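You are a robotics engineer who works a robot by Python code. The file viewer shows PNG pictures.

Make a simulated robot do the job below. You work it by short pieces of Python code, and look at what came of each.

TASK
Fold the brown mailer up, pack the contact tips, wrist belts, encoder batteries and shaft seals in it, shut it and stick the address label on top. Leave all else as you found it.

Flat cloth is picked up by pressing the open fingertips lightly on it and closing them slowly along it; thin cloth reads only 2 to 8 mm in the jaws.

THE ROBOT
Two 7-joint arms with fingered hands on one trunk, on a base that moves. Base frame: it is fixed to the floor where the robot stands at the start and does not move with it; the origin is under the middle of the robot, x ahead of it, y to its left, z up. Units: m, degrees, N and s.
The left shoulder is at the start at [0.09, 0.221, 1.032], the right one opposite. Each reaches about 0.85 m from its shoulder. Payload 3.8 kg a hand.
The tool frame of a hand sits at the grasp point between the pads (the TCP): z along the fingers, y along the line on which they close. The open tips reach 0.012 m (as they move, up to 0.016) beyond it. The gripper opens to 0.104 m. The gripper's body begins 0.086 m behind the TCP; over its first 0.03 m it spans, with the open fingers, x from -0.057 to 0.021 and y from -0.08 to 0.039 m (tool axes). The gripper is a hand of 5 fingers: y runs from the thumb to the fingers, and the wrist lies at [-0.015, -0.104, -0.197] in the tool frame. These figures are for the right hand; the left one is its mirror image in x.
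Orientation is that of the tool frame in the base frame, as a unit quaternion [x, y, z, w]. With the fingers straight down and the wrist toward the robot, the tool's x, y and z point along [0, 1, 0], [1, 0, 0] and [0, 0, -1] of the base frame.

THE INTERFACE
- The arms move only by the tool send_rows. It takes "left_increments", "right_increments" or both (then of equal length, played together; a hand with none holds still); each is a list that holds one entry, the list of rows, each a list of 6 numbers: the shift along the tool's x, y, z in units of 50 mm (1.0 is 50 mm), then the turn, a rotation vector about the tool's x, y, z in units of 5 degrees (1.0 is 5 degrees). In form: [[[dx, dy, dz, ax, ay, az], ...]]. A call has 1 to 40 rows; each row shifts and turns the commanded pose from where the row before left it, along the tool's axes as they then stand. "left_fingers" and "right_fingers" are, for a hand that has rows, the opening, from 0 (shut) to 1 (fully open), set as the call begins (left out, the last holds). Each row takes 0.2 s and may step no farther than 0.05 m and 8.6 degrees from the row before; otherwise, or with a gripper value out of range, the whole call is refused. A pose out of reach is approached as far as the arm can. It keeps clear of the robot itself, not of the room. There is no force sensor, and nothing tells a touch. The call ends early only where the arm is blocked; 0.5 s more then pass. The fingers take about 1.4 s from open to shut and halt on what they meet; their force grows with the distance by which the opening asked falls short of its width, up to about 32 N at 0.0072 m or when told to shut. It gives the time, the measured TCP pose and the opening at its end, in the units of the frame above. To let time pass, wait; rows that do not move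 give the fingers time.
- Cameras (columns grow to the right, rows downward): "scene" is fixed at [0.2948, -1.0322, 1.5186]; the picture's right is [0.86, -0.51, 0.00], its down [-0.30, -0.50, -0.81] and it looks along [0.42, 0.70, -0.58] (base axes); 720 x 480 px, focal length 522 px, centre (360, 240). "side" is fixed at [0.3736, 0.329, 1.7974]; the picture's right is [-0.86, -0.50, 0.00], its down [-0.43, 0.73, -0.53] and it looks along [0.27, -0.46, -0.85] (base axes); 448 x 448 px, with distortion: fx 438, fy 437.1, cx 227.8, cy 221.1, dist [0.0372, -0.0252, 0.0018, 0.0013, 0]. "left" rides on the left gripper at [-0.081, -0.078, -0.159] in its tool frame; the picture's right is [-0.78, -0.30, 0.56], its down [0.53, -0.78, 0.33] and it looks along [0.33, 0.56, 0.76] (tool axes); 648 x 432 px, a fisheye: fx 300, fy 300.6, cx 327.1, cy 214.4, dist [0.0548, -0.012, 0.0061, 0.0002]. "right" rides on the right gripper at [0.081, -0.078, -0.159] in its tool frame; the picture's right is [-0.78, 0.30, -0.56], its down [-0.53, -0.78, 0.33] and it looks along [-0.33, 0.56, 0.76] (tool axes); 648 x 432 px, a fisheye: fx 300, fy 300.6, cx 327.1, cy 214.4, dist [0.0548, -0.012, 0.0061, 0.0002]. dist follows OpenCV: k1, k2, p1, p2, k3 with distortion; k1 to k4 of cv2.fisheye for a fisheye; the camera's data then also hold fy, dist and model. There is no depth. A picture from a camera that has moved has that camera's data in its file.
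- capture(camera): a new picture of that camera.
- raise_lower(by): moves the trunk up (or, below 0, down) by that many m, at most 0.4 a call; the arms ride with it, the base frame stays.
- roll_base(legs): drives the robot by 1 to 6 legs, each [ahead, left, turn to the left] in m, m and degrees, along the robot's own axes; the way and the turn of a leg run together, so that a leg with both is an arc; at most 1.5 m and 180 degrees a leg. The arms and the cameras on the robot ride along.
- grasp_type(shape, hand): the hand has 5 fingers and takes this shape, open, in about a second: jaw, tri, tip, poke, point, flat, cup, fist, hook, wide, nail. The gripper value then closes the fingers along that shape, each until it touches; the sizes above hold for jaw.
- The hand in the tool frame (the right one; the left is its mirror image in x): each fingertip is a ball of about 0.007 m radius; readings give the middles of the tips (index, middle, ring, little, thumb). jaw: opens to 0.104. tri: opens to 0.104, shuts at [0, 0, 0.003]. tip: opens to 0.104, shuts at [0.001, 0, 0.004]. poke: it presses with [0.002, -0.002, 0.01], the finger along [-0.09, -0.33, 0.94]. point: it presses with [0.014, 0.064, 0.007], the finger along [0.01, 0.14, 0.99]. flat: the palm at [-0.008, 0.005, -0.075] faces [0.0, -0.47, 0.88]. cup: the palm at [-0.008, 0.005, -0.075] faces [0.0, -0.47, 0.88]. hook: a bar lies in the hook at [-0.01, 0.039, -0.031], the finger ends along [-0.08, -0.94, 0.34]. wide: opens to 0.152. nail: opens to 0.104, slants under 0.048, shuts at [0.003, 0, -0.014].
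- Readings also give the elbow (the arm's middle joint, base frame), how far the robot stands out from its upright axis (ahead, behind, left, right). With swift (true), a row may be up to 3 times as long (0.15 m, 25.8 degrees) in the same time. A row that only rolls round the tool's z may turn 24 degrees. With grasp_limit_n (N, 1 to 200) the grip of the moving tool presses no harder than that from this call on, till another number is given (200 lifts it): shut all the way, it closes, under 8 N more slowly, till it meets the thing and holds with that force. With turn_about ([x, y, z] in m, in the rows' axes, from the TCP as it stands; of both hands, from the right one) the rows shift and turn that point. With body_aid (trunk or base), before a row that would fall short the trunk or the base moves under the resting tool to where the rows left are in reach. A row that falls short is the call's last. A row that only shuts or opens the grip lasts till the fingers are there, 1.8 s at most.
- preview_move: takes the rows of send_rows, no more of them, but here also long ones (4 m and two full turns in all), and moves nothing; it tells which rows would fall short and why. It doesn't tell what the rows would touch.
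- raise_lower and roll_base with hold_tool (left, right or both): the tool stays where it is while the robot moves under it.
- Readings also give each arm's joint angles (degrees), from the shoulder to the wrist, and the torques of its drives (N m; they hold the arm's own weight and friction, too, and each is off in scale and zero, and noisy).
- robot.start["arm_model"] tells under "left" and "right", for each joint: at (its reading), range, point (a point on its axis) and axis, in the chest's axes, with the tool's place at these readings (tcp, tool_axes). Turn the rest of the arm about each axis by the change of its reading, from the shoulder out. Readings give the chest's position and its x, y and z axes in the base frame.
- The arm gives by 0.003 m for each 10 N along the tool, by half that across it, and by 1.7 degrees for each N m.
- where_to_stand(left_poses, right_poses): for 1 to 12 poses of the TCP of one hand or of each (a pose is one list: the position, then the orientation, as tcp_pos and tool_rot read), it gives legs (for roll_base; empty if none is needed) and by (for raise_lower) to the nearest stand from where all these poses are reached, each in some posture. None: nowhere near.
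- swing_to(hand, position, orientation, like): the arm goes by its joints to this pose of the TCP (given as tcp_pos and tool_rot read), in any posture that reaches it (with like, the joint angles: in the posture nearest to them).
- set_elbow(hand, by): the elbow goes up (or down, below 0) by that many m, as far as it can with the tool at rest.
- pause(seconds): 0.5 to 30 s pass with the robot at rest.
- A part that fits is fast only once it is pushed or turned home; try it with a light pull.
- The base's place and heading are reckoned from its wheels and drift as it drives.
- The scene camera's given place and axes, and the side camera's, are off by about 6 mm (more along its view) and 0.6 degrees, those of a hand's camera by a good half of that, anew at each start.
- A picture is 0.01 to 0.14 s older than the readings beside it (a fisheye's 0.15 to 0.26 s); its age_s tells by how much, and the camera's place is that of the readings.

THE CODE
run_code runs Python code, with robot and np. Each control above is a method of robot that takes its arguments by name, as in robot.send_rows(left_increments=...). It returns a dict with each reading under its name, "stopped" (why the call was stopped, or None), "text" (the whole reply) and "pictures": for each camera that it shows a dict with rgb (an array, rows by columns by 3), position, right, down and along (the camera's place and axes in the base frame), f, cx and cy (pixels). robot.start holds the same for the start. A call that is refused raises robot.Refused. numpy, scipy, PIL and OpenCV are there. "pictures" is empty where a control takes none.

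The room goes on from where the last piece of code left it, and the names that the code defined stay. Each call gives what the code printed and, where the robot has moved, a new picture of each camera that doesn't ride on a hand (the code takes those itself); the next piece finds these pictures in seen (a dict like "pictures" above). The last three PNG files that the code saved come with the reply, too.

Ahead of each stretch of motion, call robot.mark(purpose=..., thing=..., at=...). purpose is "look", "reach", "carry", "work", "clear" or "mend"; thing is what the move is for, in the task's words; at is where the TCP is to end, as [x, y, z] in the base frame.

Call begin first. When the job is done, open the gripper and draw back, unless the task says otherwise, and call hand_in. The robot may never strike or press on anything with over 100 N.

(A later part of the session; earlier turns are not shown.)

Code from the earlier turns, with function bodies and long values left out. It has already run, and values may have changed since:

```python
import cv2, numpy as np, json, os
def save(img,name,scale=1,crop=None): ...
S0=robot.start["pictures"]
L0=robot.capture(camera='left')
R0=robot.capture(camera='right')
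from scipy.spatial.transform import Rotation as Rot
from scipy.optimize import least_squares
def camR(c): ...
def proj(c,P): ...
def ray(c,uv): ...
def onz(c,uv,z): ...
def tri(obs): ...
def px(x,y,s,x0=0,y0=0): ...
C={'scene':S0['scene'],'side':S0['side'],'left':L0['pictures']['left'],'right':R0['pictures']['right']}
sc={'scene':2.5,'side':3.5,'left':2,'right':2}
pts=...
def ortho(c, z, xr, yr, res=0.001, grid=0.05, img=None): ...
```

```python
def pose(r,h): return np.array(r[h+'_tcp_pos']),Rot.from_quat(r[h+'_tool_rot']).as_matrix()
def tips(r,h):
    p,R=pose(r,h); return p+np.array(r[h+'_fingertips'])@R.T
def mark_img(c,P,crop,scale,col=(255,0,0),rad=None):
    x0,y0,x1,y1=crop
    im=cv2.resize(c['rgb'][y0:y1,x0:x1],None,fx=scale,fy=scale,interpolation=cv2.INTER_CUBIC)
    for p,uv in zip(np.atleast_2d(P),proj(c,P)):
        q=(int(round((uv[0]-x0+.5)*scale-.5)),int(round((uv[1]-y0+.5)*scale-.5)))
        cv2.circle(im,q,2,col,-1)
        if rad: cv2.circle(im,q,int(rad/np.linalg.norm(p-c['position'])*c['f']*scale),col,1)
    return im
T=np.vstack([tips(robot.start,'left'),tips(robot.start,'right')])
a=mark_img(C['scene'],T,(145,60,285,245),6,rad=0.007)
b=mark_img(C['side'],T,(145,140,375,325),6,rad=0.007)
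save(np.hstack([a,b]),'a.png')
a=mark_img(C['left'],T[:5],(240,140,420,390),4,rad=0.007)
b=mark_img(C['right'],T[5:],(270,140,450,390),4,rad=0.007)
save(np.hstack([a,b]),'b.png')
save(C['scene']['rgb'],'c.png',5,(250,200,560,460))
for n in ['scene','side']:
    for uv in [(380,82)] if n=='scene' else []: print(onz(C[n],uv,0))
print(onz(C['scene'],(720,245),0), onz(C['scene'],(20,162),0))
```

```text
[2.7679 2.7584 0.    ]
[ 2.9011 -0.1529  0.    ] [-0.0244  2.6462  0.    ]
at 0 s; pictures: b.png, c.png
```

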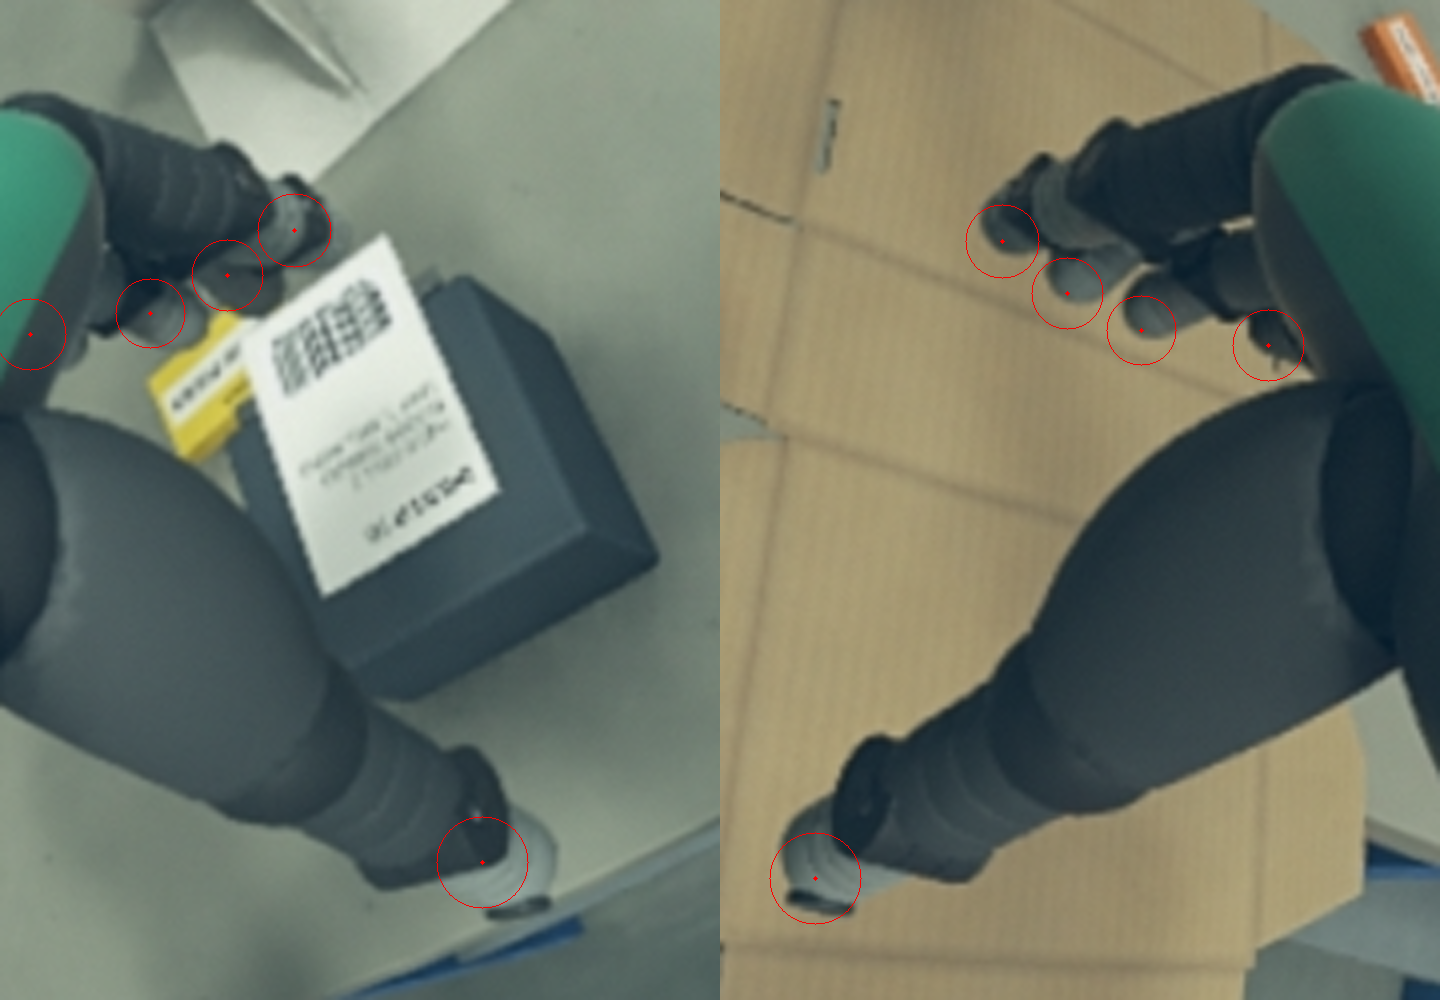

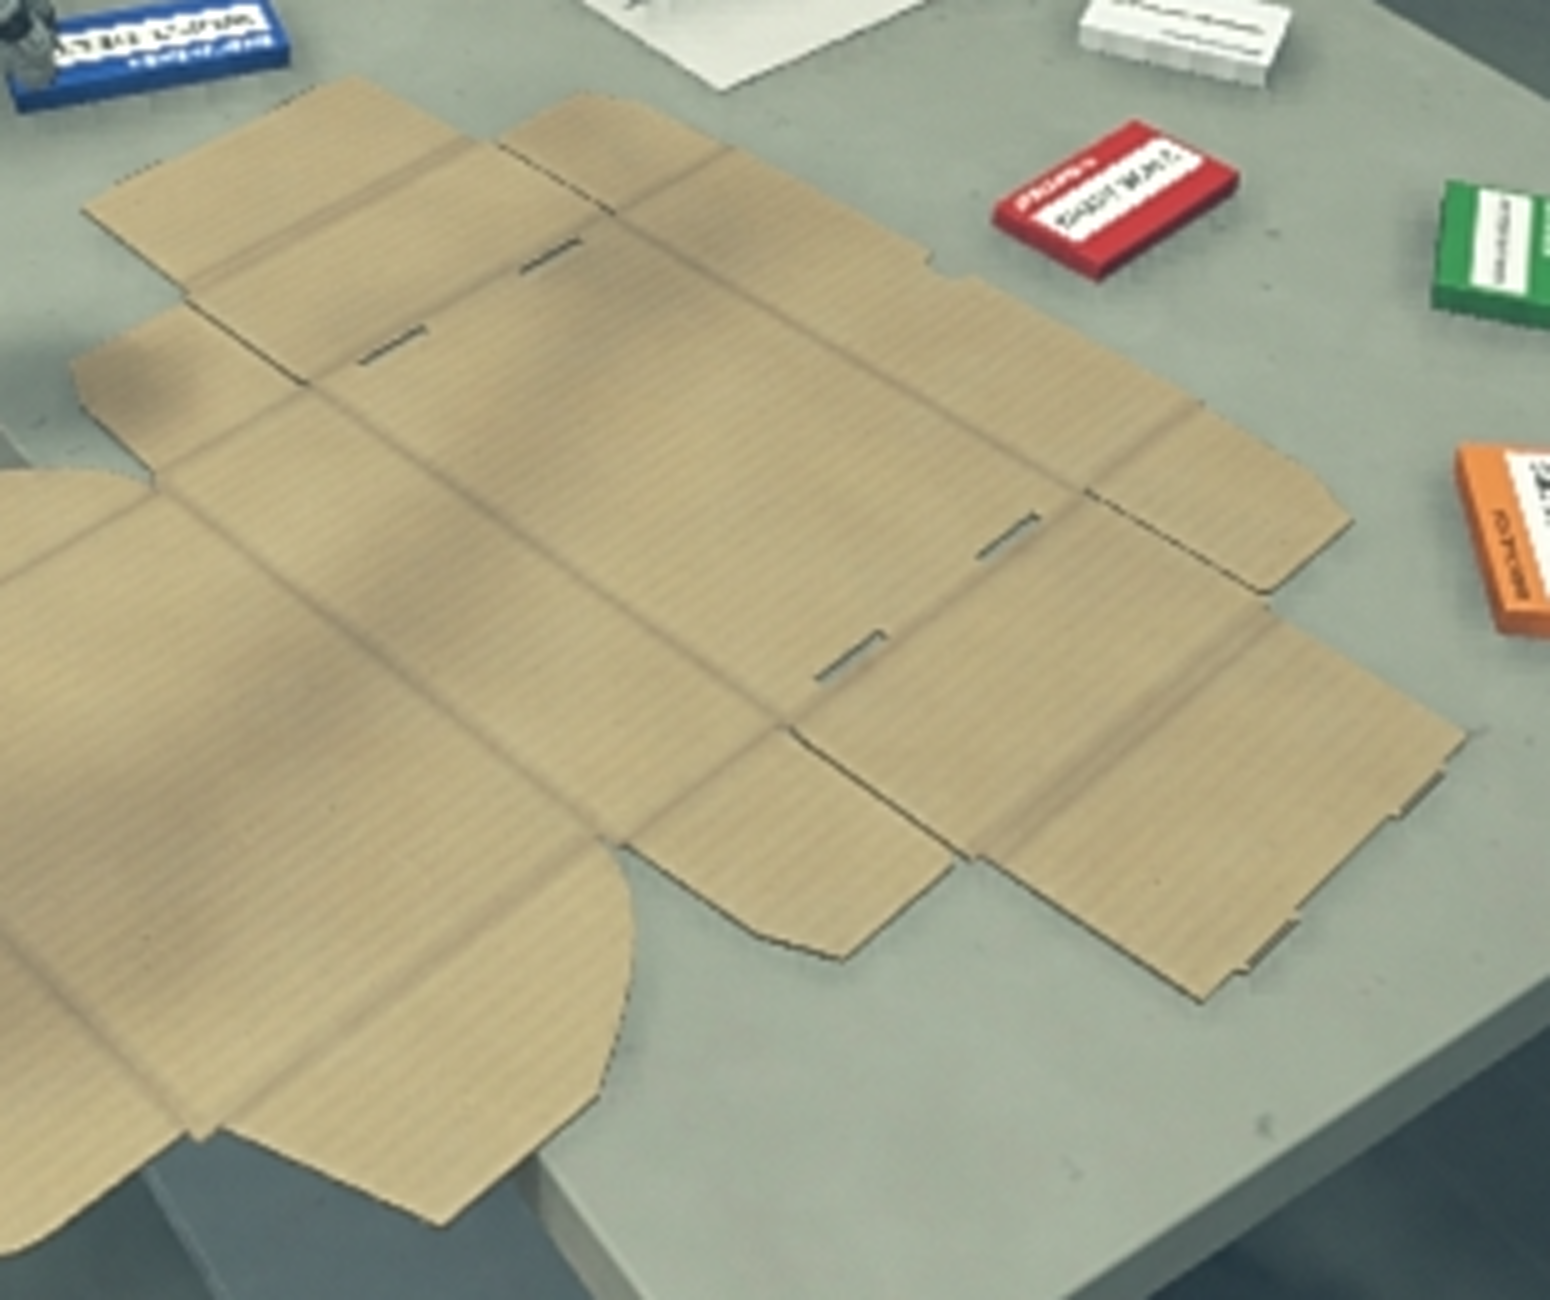

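View /workdir/runs/start0/a.png

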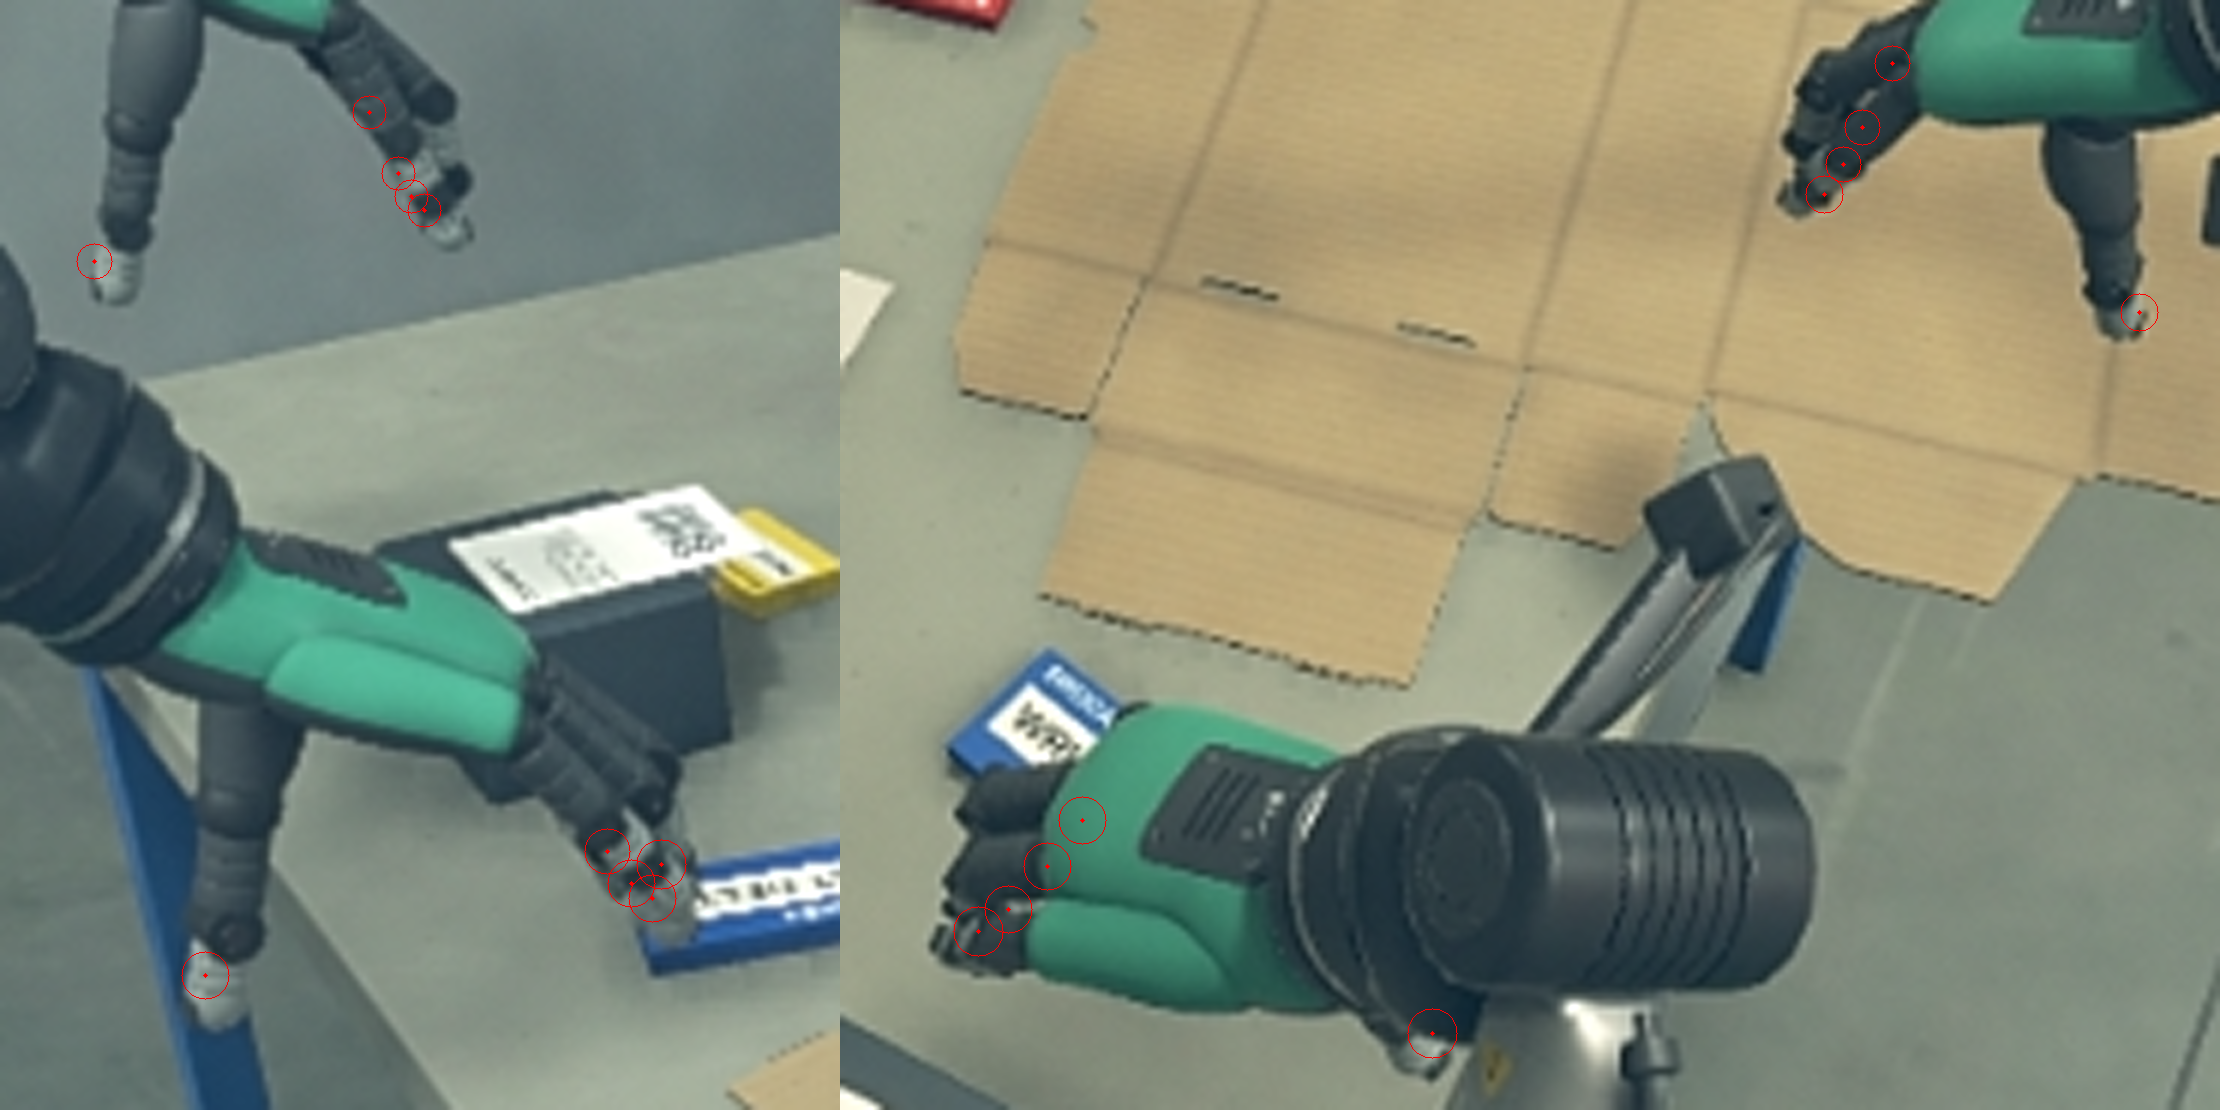

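```python
pts.update({
'standL':{'scene':(746,387),'side':(224,1163)},
'Rin_N':{'scene':(1226,1000),'side':(1013,326)},
'Rin_F':{'scene':(1359,867),'side':(837,295)},
'tblFR':{'scene':(1751,749),'side':(556,138),'right':(932,264)},
'earFL':{'side':(577,718),'left':(939,161),'right':(549,145)},
'earNL':{'side':(888,792),'left':(1175,298),'right':(477,354)},
'slotL1':{'scene':(900,628),'side':(741,659),'left':(1086,145),'right':(611,262)},
'slotL2':{'scene':(821,673),'side':(855,685),'left':(1177,194),'right':(594,348)},
'slotR1':{'scene':(1130,768),'side':(826,432)},
'slotR2':{'scene':(1051,828),'side':(931,456)},
})
ctl=[('scene',T[4],px(116,282,6,145,60)),('scene',T[0],px(448,226,6,145,60)),('scene',T[9],px(215,1003,6,145,60)),
('side',T[9],px(1282,318,6,145,140)),('side',T[5],px(958,198,6,145,140)),('side',T[4],px(580,1057,6,145,140)),
('left',T[4],px(515,865,4,240,140)),('left',T[0],px(318,228,4,240,140)),('left',T[1],px(252,282,4,240,140)),('left',T[2],px(168,312,4,240,140)),
('right',T[9],px(102,865,4,270,140)),('right',T[5],px(292,222,4,270,140)),('right',T[6],px(358,272,4,270,140)),('right',T[7],px(435,308,4,270,140))]
names=['scene','side','left','right']
def adj(c,d):
    R=camR(c); c2=dict(c); c2['position']=c['position']+R.T@d[:3]
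    R2=Rot.from_rotvec(d[3:]).as_matrix()@R; c2['right'],c2['down'],c2['along']=R2
    return c2
keys=list(pts)
P0=np.array([tri([(C[c],px(*uv,sc[c])) for c,uv in pts[k].items()])[0] for k in keys])
def res(x):
    D=x[:24].reshape(4,6); z=x[24]; P=x[25:].reshape(-1,2); r=[]
    cc={n:adj(C[n],D[i]) for i,n in enumerate(names)}
    for i,k in enumerate(keys):
        zz=z-0.002 if k=='tblFR' else z
        for c,uv in pts[k].items():
            r+=list((proj(cc[c],[*P[i],zz])[0]-px(*uv,sc[c]))/(0.5 if k!='wingL' else 1.5))
    for c,p,uv in ctl: r+=list((proj(cc[c],p)[0]-uv)/(1.0 if c in('scene','side') else 2.5))
    for i in range(4):
        s=1 if i<2 else 0.6
        r+=list(D[i,:3]/(np.array([.005,.005,.009])*s))+list(D[i,3:]/(np.radians(.5)*s))
    return np.array(r)
o=least_squares(res,np.r_[np.zeros(24),0.85,P0[:,:2].ravel()])
D=o.x[:24].reshape(4,6); print(D[:,:3]*1000,np.degrees(D[:,3:]),o.x[24],o.cost,len(o.fun))
cov=np.linalg.inv(o.jac.T@o.jac); print('sd z',np.sqrt(cov[24,24]),np.sqrt(np.diag(cov)[25:29]))
for k,p in zip(keys,o.x[25:].reshape(-1,2)): print(k,p)
print(np.round(o.fun,1))
CAL={n:D[i].copy() for i,n in enumerate(names)}
def cal(c,n): return adj(c,CAL[n])
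```

```text
[[ 2.7304 -3.8939  3.0468]
 [ 2.1009 -3.2814  4.0747]
 [-4.0299 -0.3383 -0.1728]
 [-1.1748  2.454  -1.1009]] [[-0.3414  0.3946  0.4658]
 [-0.0692 -0.2679 -0.5035]
 [-0.13   -0.0912  0.116 ]
 [ 0.1617  0.2673 -0.1985]] 0.8618028098868156 30.992958190197804 160
sd z 0.0016870948022516558 [0.0019 0.0013 0.0025 0.0022]
FL [ 0.7932 -0.2404]
FR [ 0.8528 -0.4885]
NL [ 0.6258 -0.2808]
NR [ 0.6871 -0.5308]
Lin_N [ 0.5952 -0.1202]
Lin_F [ 0.7456 -0.0833]
stand [ 0.8899 -0.1811]
wingL [ 0.4065 -0.2738]
standL [0.8348 0.234 ]
Rin_N [ 0.7321 -0.6881]
Rin_F [ 0.886  -0.6495]
tblFR [ 1.2357 -0.7121]
earFL [ 0.8314 -0.1511]
earNL [ 0.6036 -0.2066]
slotL1 [ 0.754  -0.2562]
slotL2 [ 0.6676 -0.277 ]
slotR1 [ 0.8127 -0.4936]
slotR2 [ 0.7251 -0.5145]
[ 0.5  0.4  0.2 -0.1  0.7 -0.2 -0.7 -0.8  0.   0.9 -0.8  0.7 -0.7  0.4  0.6 -0.5  0.2 -1.3 -0.9 -0.4 -0.5  0.7 -1.2 -0.4 -0.7 -0.5  0.5  0.5  1.1 -0.6 -0.
 -1.3 -0.1 -1.7  0.4 -0.7  0.3  0.5  0.3 -0.3 -0.2 -0.1 -1.1  0.6 -0.   0.   0.3  1.1  0.2  0.  -0.1 -0.3 -0.3  0.2 -0.3  0.6 -0.3 -0.1  0.2 -0.2  0.4  0.2
  0.2 -1.   1.2 -0.6 -0.3  0.1 -0.3 -0.5  0.4  0.   0.8 -0.1  0.1 -0.6 -0.4 -0.8 -0.7 -0.1 -2.   0.4  0.5  2.2  0.8  0.   0.2  0.5 -0.3  0.7  0.2  0.4  1.
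 -0.3  0.   0.7  0.5  0.7  0.2 -0.1  0.4  0.1  0.1  0.9 -0.2 -0.  -0.1 -0.3  0.   0.1 -0.4  1.2  0.1 -0.6 -0.1 -0.1  1.1  0.6 -0.5 -1.1 -0.8  0.1 -0.4  0.6
 -0.6 -0.2  0.1  0.6  0.9 -0.8  0.1  0.2  0.   0.5 -0.3  0.5  0.5 -0.8  0.3 -0.7  0.8  0.9  0.4 -0.7  0.5 -0.1 -0.5 -1.  -1.3 -0.1 -0.  -0.4 -0.3  0.4 -0.4
  0.8 -0.2  0.5  0.9 -0.7]
at 0 s; pictures: none, as the robot has not moved
```

```python
CC={n:cal(C[n],n) for n in names}
def frame(x,y,yaw,z=0):
    M=np.eye(4); M[:3,:3]=Rot.from_euler('z',yaw,degrees=True).as_matrix(); M[:3,3]=[x,y,z]; return M
def orthoF(c,F,xr,yr,res=0.0005,grid=0.02,h=0):
    xs=np.arange(xr[1],xr[0],-res); ys=np.arange(yr[1],yr[0],-res)
    X,Y=np.meshgrid(xs,ys,indexing='ij')
    P=np.stack([X.ravel(),Y.ravel(),np.full(X.size,h)],1)@F[:3,:3].T+F[:3,3]
    uv=proj(c,P).astype(np.float32)
    im=np.ascontiguousarray(cv2.remap(c['rgb'],uv[:,0].reshape(X.shape),uv[:,1].reshape(X.shape),cv2.INTER_CUBIC))
    if grid:
        ov=im.copy()
        for x in np.arange(np.ceil(xr[0]/grid)*grid,xr[1],grid):
            r=int(round((xr[1]-x)/res)); cv2.line(ov,(0,r),(im.shape[1],r),(0,0,255),1)
            for I in(im,ov): cv2.putText(I,'%d'%round(x*1000),(2,r-2),0,0.4,(255,255,0),1)
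        for y in np.arange(np.ceil(yr[0]/grid)*grid,yr[1],grid):
            q=int(round((yr[1]-y)/res)); cv2.line(ov,(q,0),(q,im.shape[0]),(0,0,255),1)
            for I in(im,ov): cv2.putText(I,'%d'%round(y*1000),(q+1,12),0,0.35,(255,255,0),1)
        im=cv2.addWeighted(im,0.85,ov,0.15,0)
    return im
F0=frame(0.7397,-0.3851,13.6,0.862)
save(orthoF(CC['scene'],F0,(-0.44,0.2),(-0.32,0.32)),'o1.png')
save(orthoF(CC['right'],F0,(-0.44,0.2),(-0.32,0.32)),'o2.png')
```

```text
at 0 s; pictures: o1.png, o2.png
```

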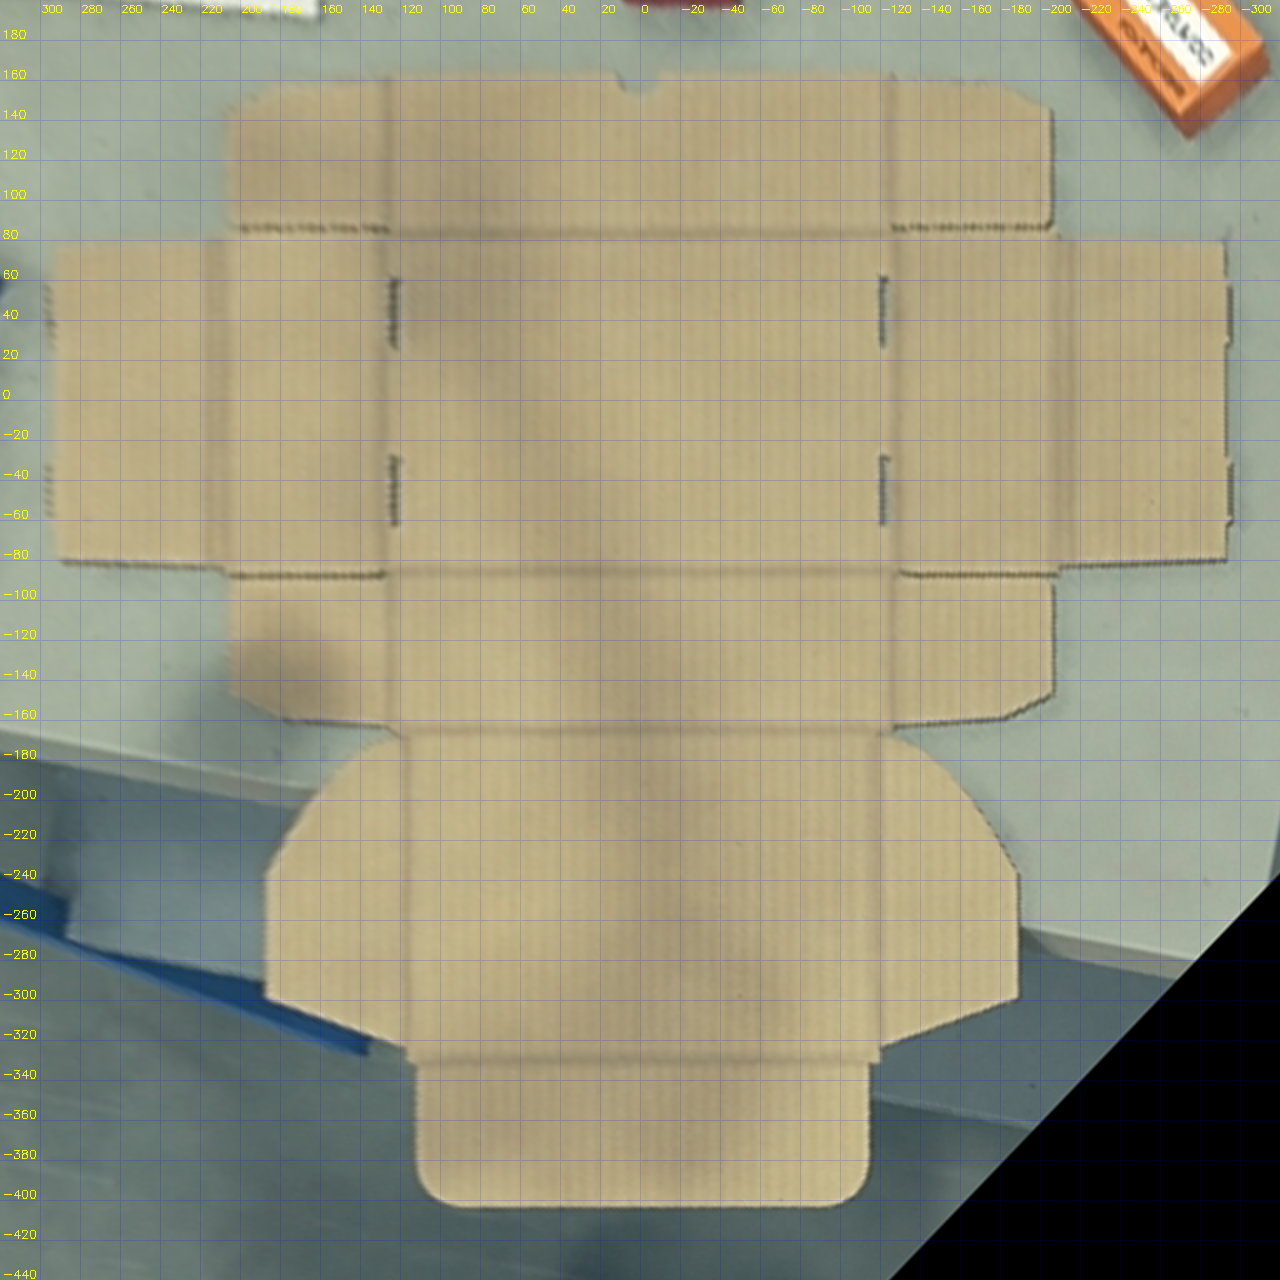

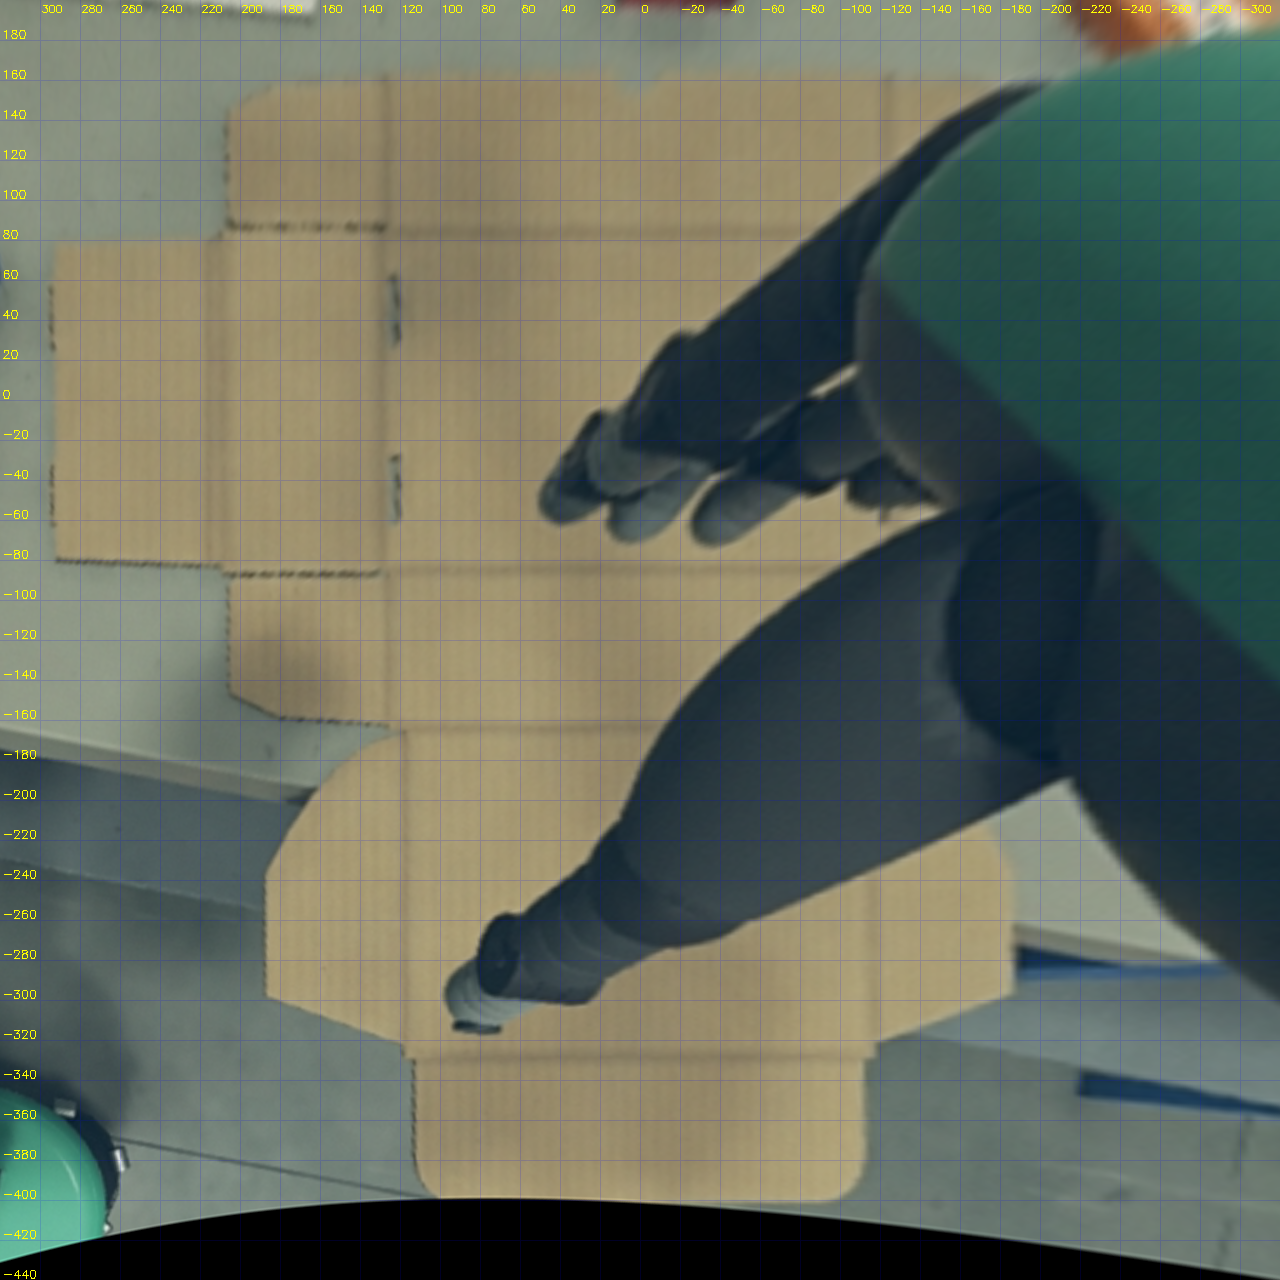

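```python
def Rz(a): return Rot.from_euler('z',a,degrees=True).as_matrix()
def Ry(a): return Rot.from_euler('y',a,degrees=True).as_matrix()
def Rx(a): return Rot.from_euler('x',a,degrees=True).as_matrix()
RD=np.array([[0,1,0],[1,0,0],[0,0,-1.]])
def ori(yaw=0,tilt=0,roll=0):
    # yaw: heading of tool y; tilt>0: tool z leans toward tool y (wrist sinks); roll>0: tool z leans to the left of the heading
    return Rz(yaw)@Rx(roll)@Ry(-tilt)@RD
def P7(p,R): return list(map(float,p))+list(map(float,Rot.from_matrix(R).as_quat()))
print(ori(0,30)[:,2],ori(0,0,30)[:,2])
for nm,p,R in [('front',[0.91,-0.35,0.87],ori(13.6)),('green',[1.12,-0.46,0.875],ori(0)),('green t30',[1.12,-0.46,0.875],ori(0,30)),('far',[1.3,-0.22,0.875],ori(0,0))]:
    r=robot.where_to_stand(right_poses=[P7(p,R)]); print(nm,r['text'])
r=robot.preview_move(right_increments=[[[0,8,3.5,0,0,0]]]); print(r['text'],r.keys())
for nm,o in {'label_a':{'scene':(549,376),'side':(515,1290),'left':(643,577)},'label_b':{'scene':(578,405),'side':(593,1168),'left':(729,526)},'label_c':{'scene':(683,379),'side':(427,1080),'left':(673,397)},'label_d':{'scene':(655,352),'side':(347,1192)},
 'stand_top':{'scene':(1035,263),'side':(418,382)},'stand_topL':{'scene':(760,147),'left':(384,237)},'disp_bot':{'scene':(570,485),'left':(808,559),'right':(103,121)}}.items():
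    print(nm,*tri([(CC[c],px(*uv,sc[c])) for c,uv in o.items()]))
save(S0['scene']['rgb'],'a.png',3,(0,0,240,480))
```

```text
[ 0.5    0.    -0.866] [ 0.     0.5   -0.866]
front legs: [[0.225, -0.15, 0.0]]
by: 0.0
green legs: [[0.225, -0.525, 0.0], [0.0, 0.0, 60.0]]
by: 0.1
green t30 legs: [[0.225, -0.15, 0.0], [0.0, 0.0, 30.0]]
by: -0.1
far legs: None
by: None
right hand would fall short: row 1 (row 1: joint 1, 2 at its end (1 is at the shoulder); short by 0.099 m and 0.0 degrees; no clear posture reaches the last pose from here; it does with the base 0.1 m ahead and 0.0 to the left; with body_aid the robot looks for a place from which the rows are in reach)
right fingertips at the last pose, as now bent (base frame): [[0.921, -0.271, 0.878], [0.922, -0.288, 0.877], [0.922, -0.305, 0.881], [0.92, -0.32, 0.9], [0.804, -0.277, 0.879]] dict_keys(['stopped', 'text', 'right hand would fall short', 'right fingertips at the last pose, as now bent (base frame)', 'pictures'])
label_a [0.6118 0.2168 0.9357] [[0.6, 0.1], [0.8, -0.1], [-1.0, 0.6]]
label_b [0.6138 0.1412 0.9351] [[-0.5, 0.1], [-0.3, 0.2], [0.3, -1.0]]
label_c [0.7279 0.1444 0.9344] [[-0.1, 0.2], [0.2, -0.0], [-0.4, -0.3]]
label_d [0.7271 0.22   0.9354] [[-0.1, 0.1], [-0.1, -0.1]]
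stand_top [ 0.9288 -0.1773  1.1252] [[-0.1, 0.1], [-0.1, -0.1]]
stand_topL [0.8736 0.2419 1.1233] [[-0.1, 0.6], [-0.8, -0.5]]
disp_bot [0.5898 0.1221 0.8607] [[0.1, -0.1], [0.1, 0.4], [0.2, -0.1]]
at 0 s; pictures: scene, side, a.png
```

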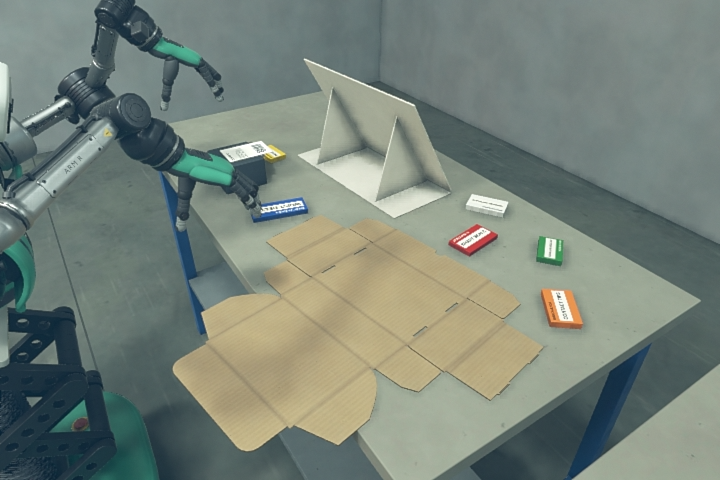

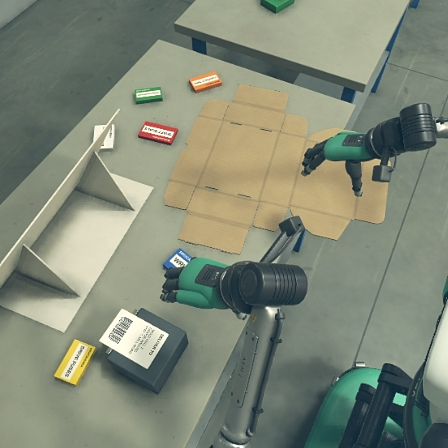

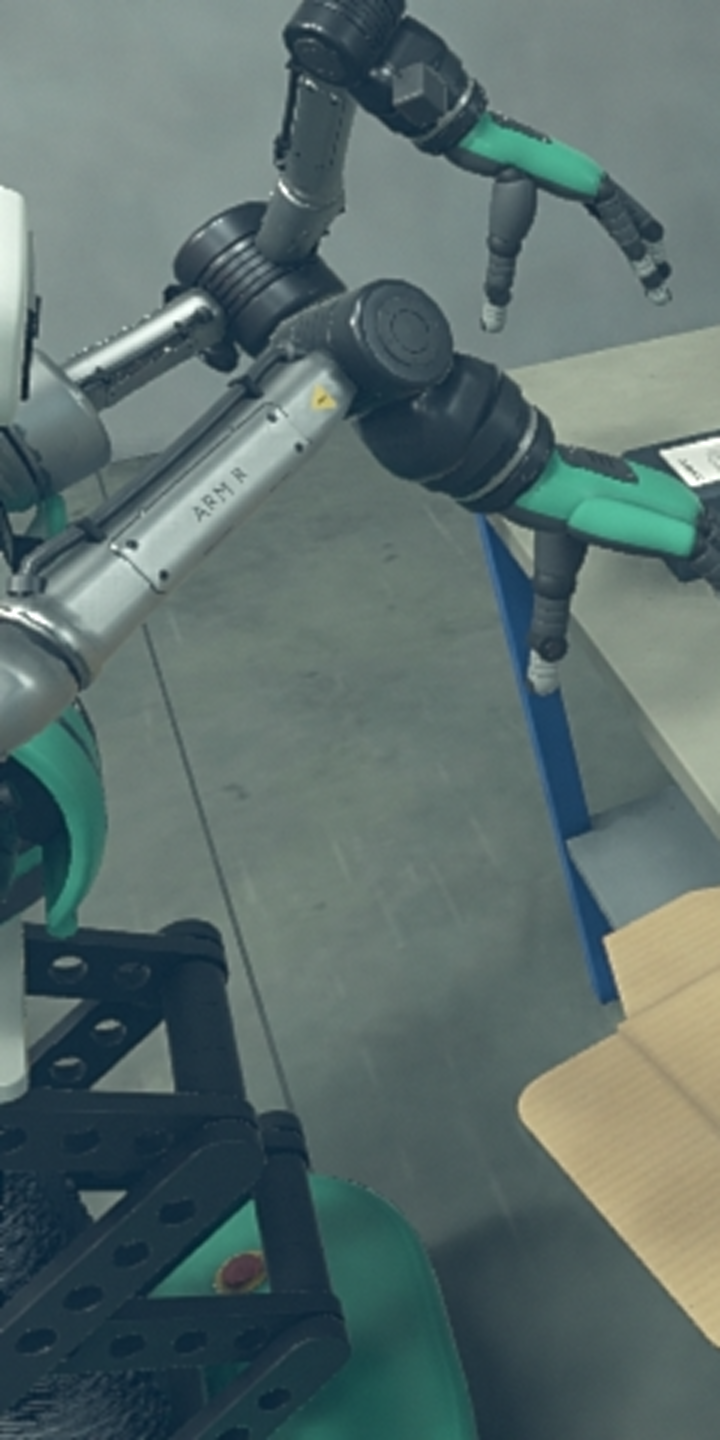

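```python
def ony(c,uv,y):
    d=ray(c,uv); return c['position']+d*(y-c['position'][1])/d[1]
for nm,uv,y in [('belly',(34,272),0),('belly low',(22,310),0),('head',(12,110),0),('headtop',(5,63),0),('sc1',(68,312),0.12),('sc1r',(80,378),-0.12),('sc2',(97,375),0.12),('sc2r',(113,445),-0.12)]:
    print(nm,ony(CC['scene'],uv,y))
print('base front',onz(CC['side'],px(1257,1275,3.5),0.1),onz(CC['side'],px(1175,1330,3.5),0.1),onz(CC['right'],px(275,797,2),0.1),onz(CC['right'],px(231,738,2),0.1),onz(CC['right'],px(40,614,2),0.1))
for uv in [(1100,1050),(890,1075),(700,1085),(590,655),(1751,749),(1230,1130)]: print(uv,onz(CC['scene'],px(*uv,2.5),0.86))
AM=robot.start['arm_model']
def chest(r):
    M=np.eye(4); A=np.array(r['chest axes']).T; U,_,Vt=np.linalg.svd(A); M[:3,:3]=U@Vt; M[:3,3]=r['chest position']; return M
def _rod(a,t):
    K=np.array([[0,-a[2],a[1]],[a[2],0,-a[0]],[-a[1],a[0],0]]); return np.eye(3)+np.sin(t)*K+(1-np.cos(t))*K@K
_AM={h:dict(at=np.array(AM[h]['at']),P=np.array(AM[h]['point']),A=np.array([np.array(a)/np.linalg.norm(a) for a in AM[h]['axis']]),tcp=np.array(AM[h]['tcp']),R=np.array(AM[h]['tool_axes']).T,rng=np.array(AM[h]['range'])) for h in AM}
def fk(h,q,CH):
    m=_AM[h]; R=CH[:3,:3].copy(); t=CH[:3,3].copy(); pts=[];ax=[]
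    for i in range(7):
        pts.append(R@m['P'][i]+t); ax.append(R@m['A'][i])
        Ri=_rod(m['A'][i],np.radians(q[i]-m['at'][i])); t=t+R@(m['P'][i]-Ri@m['P'][i]); R=R@Ri
    return R@m['tcp']+t,R@m['R'],np.array(pts),np.array(ax)
def ik(h,p,R,CH,q0,iters=60,center=0.0):
    m=_AM[h]; q=np.array(q0,float); lo,hi=m['rng'][:,0]+1,m['rng'][:,1]-1
    for it in range(iters):
        pp,RR,pts,ax=fk(h,q,CH)
        e=np.r_[p-pp,0.25*Rot.from_matrix(R@RR.T).as_rotvec()]
        if np.linalg.norm(e)<2e-4 and (center==0 or it>25): break
        J=np.vstack([np.cross(ax,pp-pts).T,0.25*ax.T])
        w=np.ones(7)
        for _ in range(3):
            Jw=J*w; Ji=Jw.T@np.linalg.inv(Jw@Jw.T+1e-4*np.eye(6)); dq=w*(Ji@e)
            if center and it<25:
                mid=(lo+hi)/2; g=-((q-mid)/((hi-lo)/2))**5*center; dq+=w*((np.eye(7)-Ji@Jw)@g)
            bad=((q<=lo)&(dq<0))|((q>=hi)&(dq>0))
            if not bad.any(): break
            w[bad]=0
        dq=np.degrees(dq); dq*=min(1,15/max(np.abs(dq).max(),1e-9)); q=np.clip(q+dq,lo,hi)
    pp,RR,pts,ax=fk(h,q,CH)
    return q,np.linalg.norm(p-pp),np.degrees(np.linalg.norm(Rot.from_matrix(R@RR.T).as_rotvec())),pts
CH0=chest(robot.start)
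for h in ('left','right'):
    p,R,pts,ax=fk(h,robot.start[h+'_joint angles'],CH0); print(p,pts)
```

```text
belly [0.1512 0.     0.869 ]
belly low [0.1038 0.     0.7888]
head [0.2204 0.     1.1913]
headtop [0.2359 0.     1.2675]
sc1 [0.1638 0.12   0.6587]
sc1r [ 0.1648 -0.12    0.6671]
sc2 [0.1676 0.12   0.431 ]
sc2r [ 0.1689 -0.12    0.4306]
base front [ 0.1594 -0.2944  0.1   ] [ 0.2143 -0.1974  0.1   ] [ 0.1515 -0.2813  0.1   ] [ 0.2086 -0.1764  0.1   ] [0.2133 0.1999 0.1   ]
(1100, 1050) [ 0.6442 -0.677   0.86  ]
(890, 1075) [ 0.5285 -0.6292  0.86  ]
(700, 1085) [ 0.4306 -0.5799  0.86  ]
(590, 655) [ 0.5126 -0.1572  0.86  ]
(1751, 749) [ 1.2357 -0.7122  0.86  ]
(1230, 1130) [ 0.675  -0.7553  0.86  ]
[0.5377 0.096  1.1169] [[0.0901 0.1512 1.0309]
 [0.0901 0.2203 1.0309]
 [0.1662 0.2621 1.043 ]
 [0.3515 0.3394 1.0915]
 [0.3956 0.2742 1.1671]
 [0.4333 0.1108 1.3141]
 [0.4663 0.1108 1.2702]]
[ 0.4636 -0.2779  1.0553] [[ 0.0901 -0.1529  1.0309]
 [ 0.0901 -0.2219  1.0309]
 [ 0.0871 -0.302   1.0665]
 [ 0.1052 -0.4831  1.1641]
 [ 0.1947 -0.4358  1.2046]
 [ 0.359  -0.2928  1.2525]
 [ 0.3921 -0.2928  1.2087]]
at 0 s; pictures: none, as the robot has not moved
```

```python
# ---------- mailer model (mm, flat coords u,v) ----------
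def _m(P): return [(u,-v) for u,v in P]
def _mu(P): return [(-u,v) for u,v in P]
ear=[(88,126),(88,206),(146,206),(158,182),(162,126)]
wing=[(-168,118),(-173,135),(-200,165),(-237,188),(-298,188),(-323,118)]
side=[(-85,128.5),(85,128.5),(85,208.5),(-85,208.5)]; roll=[(-83,208.5),(83,208.5),(83,215),(-83,215)]; inner=[(-82,215),(82,215),(80,293),(-80,293)]
PAN={'base':(None,None,None,[(-84.5,-128.5),(84.5,-128.5),(84.5,128.5),(-84.5,128.5)]),
'front':('base',(84.5,0),(1,0),[(84.5,-126),(164.5,-126),(164.5,126),(84.5,126)]),
'back':('base',(-84.5,0),(-1,0),[(-84.5,-126),(-164.5,-126),(-164.5,126),(-84.5,126)]),
'eFL':('front',(0,126),(0,1),ear),'eFR':('front',(0,-126),(0,-1),_m(ear)),
'eBL':('back',(0,126),(0,1),_mu(ear)),'eBR':('back',(0,-126),(0,-1),_m(_mu(ear))),
'lid':('back',(-164.5,0),(-1,0),[(-164.5,-118),(-329.5,-118),(-329.5,118),(-164.5,118)]),
'wL':('lid',(0,118),(0,1),wing),'wR':('lid',(0,-118),(0,-1),_m(wing)),
'tuck':('lid',(-329.5,0),(-1,0),[(-329.5,-113),(-382,-113),(-396,-107),(-402.5,-92),(-402.5,92),(-396,107),(-382,113),(-329.5,113)]),
'sL':('base',(0,128.5),(0,1),side),'rL':('sL',(0,208.5),(0,1),roll),'iL':('rL',(0,215),(0,1),inner),
'sR':('base',(0,-128.5),(0,-1),_m(side)),'rR':('sR',(0,-208.5),(0,-1),_m(roll)),'iR':('rR',(0,-215),(0,-1),_m(inner))}
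def panelT(ang,F):
    Ts={}
    for k,(par,hp,d,poly) in PAN.items():
        if par is None: Ts[k]=F; continue
        a=np.cross([d[0],d[1],0],[0,0,1.]); R=_rod(a,np.radians(ang.get(k,0))); h=np.array([hp[0],hp[1],0])/1000
        M=np.eye(4); M[:3,:3]=R; M[:3,3]=h-R@h; Ts[k]=Ts[par]@M
    return Ts
def ppt(Ts,k,u,v,w=0): return (Ts[k]@np.array([u/1000,v/1000,w/1000,1]))[:3]
def draw(c,polys=(),P=None,crop=None,scale=2,rad=0.007,col=(255,0,0)):
    H,W=c['rgb'].shape[:2]; x0,y0,x1,y1=crop or (0,0,W,H)
    im=cv2.resize(c['rgb'][y0:y1,x0:x1],None,fx=scale,fy=scale,interpolation=cv2.INTER_CUBIC)
    f=lambda uv:(uv-[x0,y0]+.5)*scale-.5
    for pl in polys:
        pl=np.array(pl); Q=np.vstack([np.linspace(pl[i],pl[(i+1)%len(pl)],8) for i in range(len(pl))])
        if ((Q-c['position'])@c['along']).min()<-0.02: continue
        cv2.polylines(im,[np.round(f(proj(c,Q))*4).astype(np.int32)],True,col,1,cv2.LINE_AA,2)
    if P is not None:
        for p,uv in zip(np.atleast_2d(P),f(proj(c,P))):
            if np.abs(uv).max()<1e4: cv2.circle(im,(int(round(uv[0])),int(round(uv[1]))),max(2,int(rad/np.linalg.norm(p-c['position'])*c['f']*scale)),(255,255,0),1)
    return im
def polys(ang,F,only=None):
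    Ts=panelT(ang,F); return [[ppt(Ts,k,u,v) for u,v in PAN[k][3]] for k in PAN if only is None or k in only]
F0=frame(0.7392,-0.3852,13.6,0.862)
ST={'r':robot.start}
def keep(r):
    if r.get('stopped'): print('STOPPED:',r['stopped'])
    if 'left_tcp_pos' in r: ST['r']=r
    return r
def leg_to(x,y,th):
    x0,y0,t0=ST['r']['robot x, y, heading']; d=Rz(-t0)[:2,:2]@np.array([x-x0,y-y0]); a=np.radians(th-t0)
    if abs(a)>1e-4: d=Rz(-np.degrees(a)/2)[:2,:2]@d*(a/2)/np.sin(a/2)
    return [float(d[0]),float(d[1]),float(th-t0)]
lg=leg_to(0.152,-0.527,13.6); print(lg)
robot.mark(purpose='reach',thing='brown mailer',at=[0.67,-0.69,1.056])
r=keep(robot.roll_base(legs=[lg])); print(r['text']); print(r['pictures'].keys())
```

```text
[0.08645728175785077, -0.5428218383910394, 13.4]
clock: 3.6
left_tcp_pos: [0.6476, -0.3212, 1.1186]
left_tool_rot: [0.62, 0.785, 0.0, 0.0]
left_finger_gap: 0.1036
left_shape: jaw
left_fingertips: [[-0.0058, 0.0578, 0.0031], [0.0109, 0.0586, 0.0033], [0.0283, 0.0596, -0.0001], [0.0432, 0.0568, -0.0192], [-0.0001, -0.059, 0.0016]]
left_joint angles: [115.5, 28.5, -51.1, 96.4, 66.1, -115.2, 54.0]
left_joint torques: [15.11, 0.55, 4.76, -1.54, -0.82, 0.3, 0.0]
left_elbow: [0.4098, -0.1282, 1.0917]
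right_tcp_pos: [0.662, -0.7021, 1.0555]
right_tool_rot: [0.62, 0.785, -0.001, 0.0]
right_finger_gap: 0.1037
right_shape: jaw
right_fingertips: [[0.0061, 0.0579, 0.0028], [-0.0115, 0.0582, 0.0043], [-0.0278, 0.0586, 0.0006], [-0.0436, 0.0576, -0.019], [-0.0004, -0.0585, 0.0021]]
right_joint angles: [21.1, 114.0, 28.0, 121.6, 104.2, -74.2, 41.8]
right_joint torques: [6.23, 8.22, 7.38, -3.37, -0.3, 0.64, 0.1]
right_elbow: [0.3622, -0.985, 1.1677]
trunk travel left (down, up): [-0.125, 0.331]
robot x, y, heading: [0.1487, -0.5404, 13.3]
stands out: [0.614, 0.325, 0.417, 0.561]
chest position: [0.1965, -0.528, 1.043]
chest axes: [[0.9331, 0.2223, -0.2826], [-0.2315, 0.9728, 0.0007], [0.2751, 0.0648, 0.9592]]
dict_keys([])
at 4 s; pictures: scene, side
```

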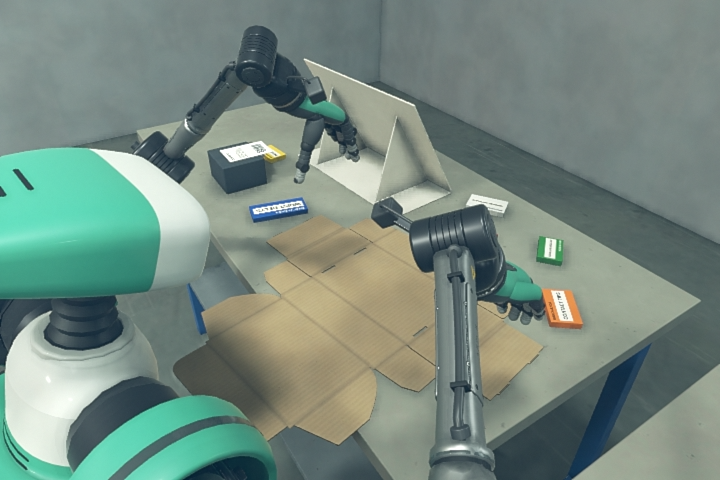

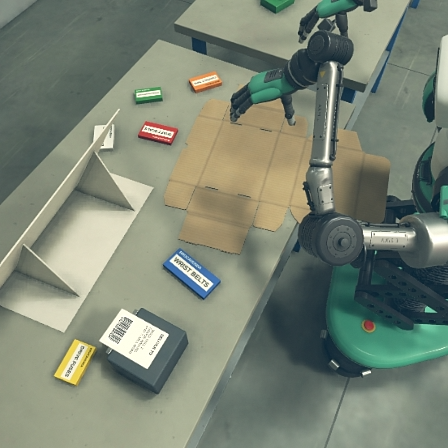

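```python
def cap(n):
    r=robot.capture(camera=n); return r['pictures'][n]
RAW={}
def caps(*ns):
    out={}
    for n in ns: RAW[n]=cap(n); out[n]=cal(RAW[n],n)
    return out
K=caps('left','right'); K1raw=dict(RAW); R1=ST['r']
save(draw(K['left'],polys({},F0)),'a.png'); save(draw(K['right'],polys({},F0)),'b.png')
r=robot.preview_move(right_increments=[[[0,0,0,0,0,0]]],left_increments=[[[0,0,0,0,0,0]]]); print(r['text'])
print(tips(ST['r'],'right'),tips(ST['r'],'left'))
```

```text
every row is in reach
left fingertips at the last pose, as now bent (base frame): [[0.705, -0.313, 1.115], [0.702, -0.297, 1.114], [0.699, -0.28, 1.118], [0.692, -0.266, 1.137], [0.589, -0.335, 1.116]]
right fingertips at the last pose, as now bent (base frame): [[0.716, -0.682, 1.053], [0.721, -0.699, 1.052], [0.725, -0.715, 1.056], [0.727, -0.73, 1.075], [0.604, -0.715, 1.054]]
[[ 0.7169 -0.6828  1.0526]
 [ 0.7213 -0.6998  1.0511]
 [ 0.7254 -0.7156  1.0548]
 [ 0.7282 -0.7311  1.0745]
 [ 0.6052 -0.716   1.0535]] [[ 0.7052 -0.3135  1.1155]
 [ 0.7021 -0.297   1.1153]
 [ 0.699  -0.2799  1.1187]
 [ 0.6928 -0.266   1.1378]
 [ 0.5902 -0.335   1.117 ]]
at 4 s; pictures: scene, side, a.png, b.png
```

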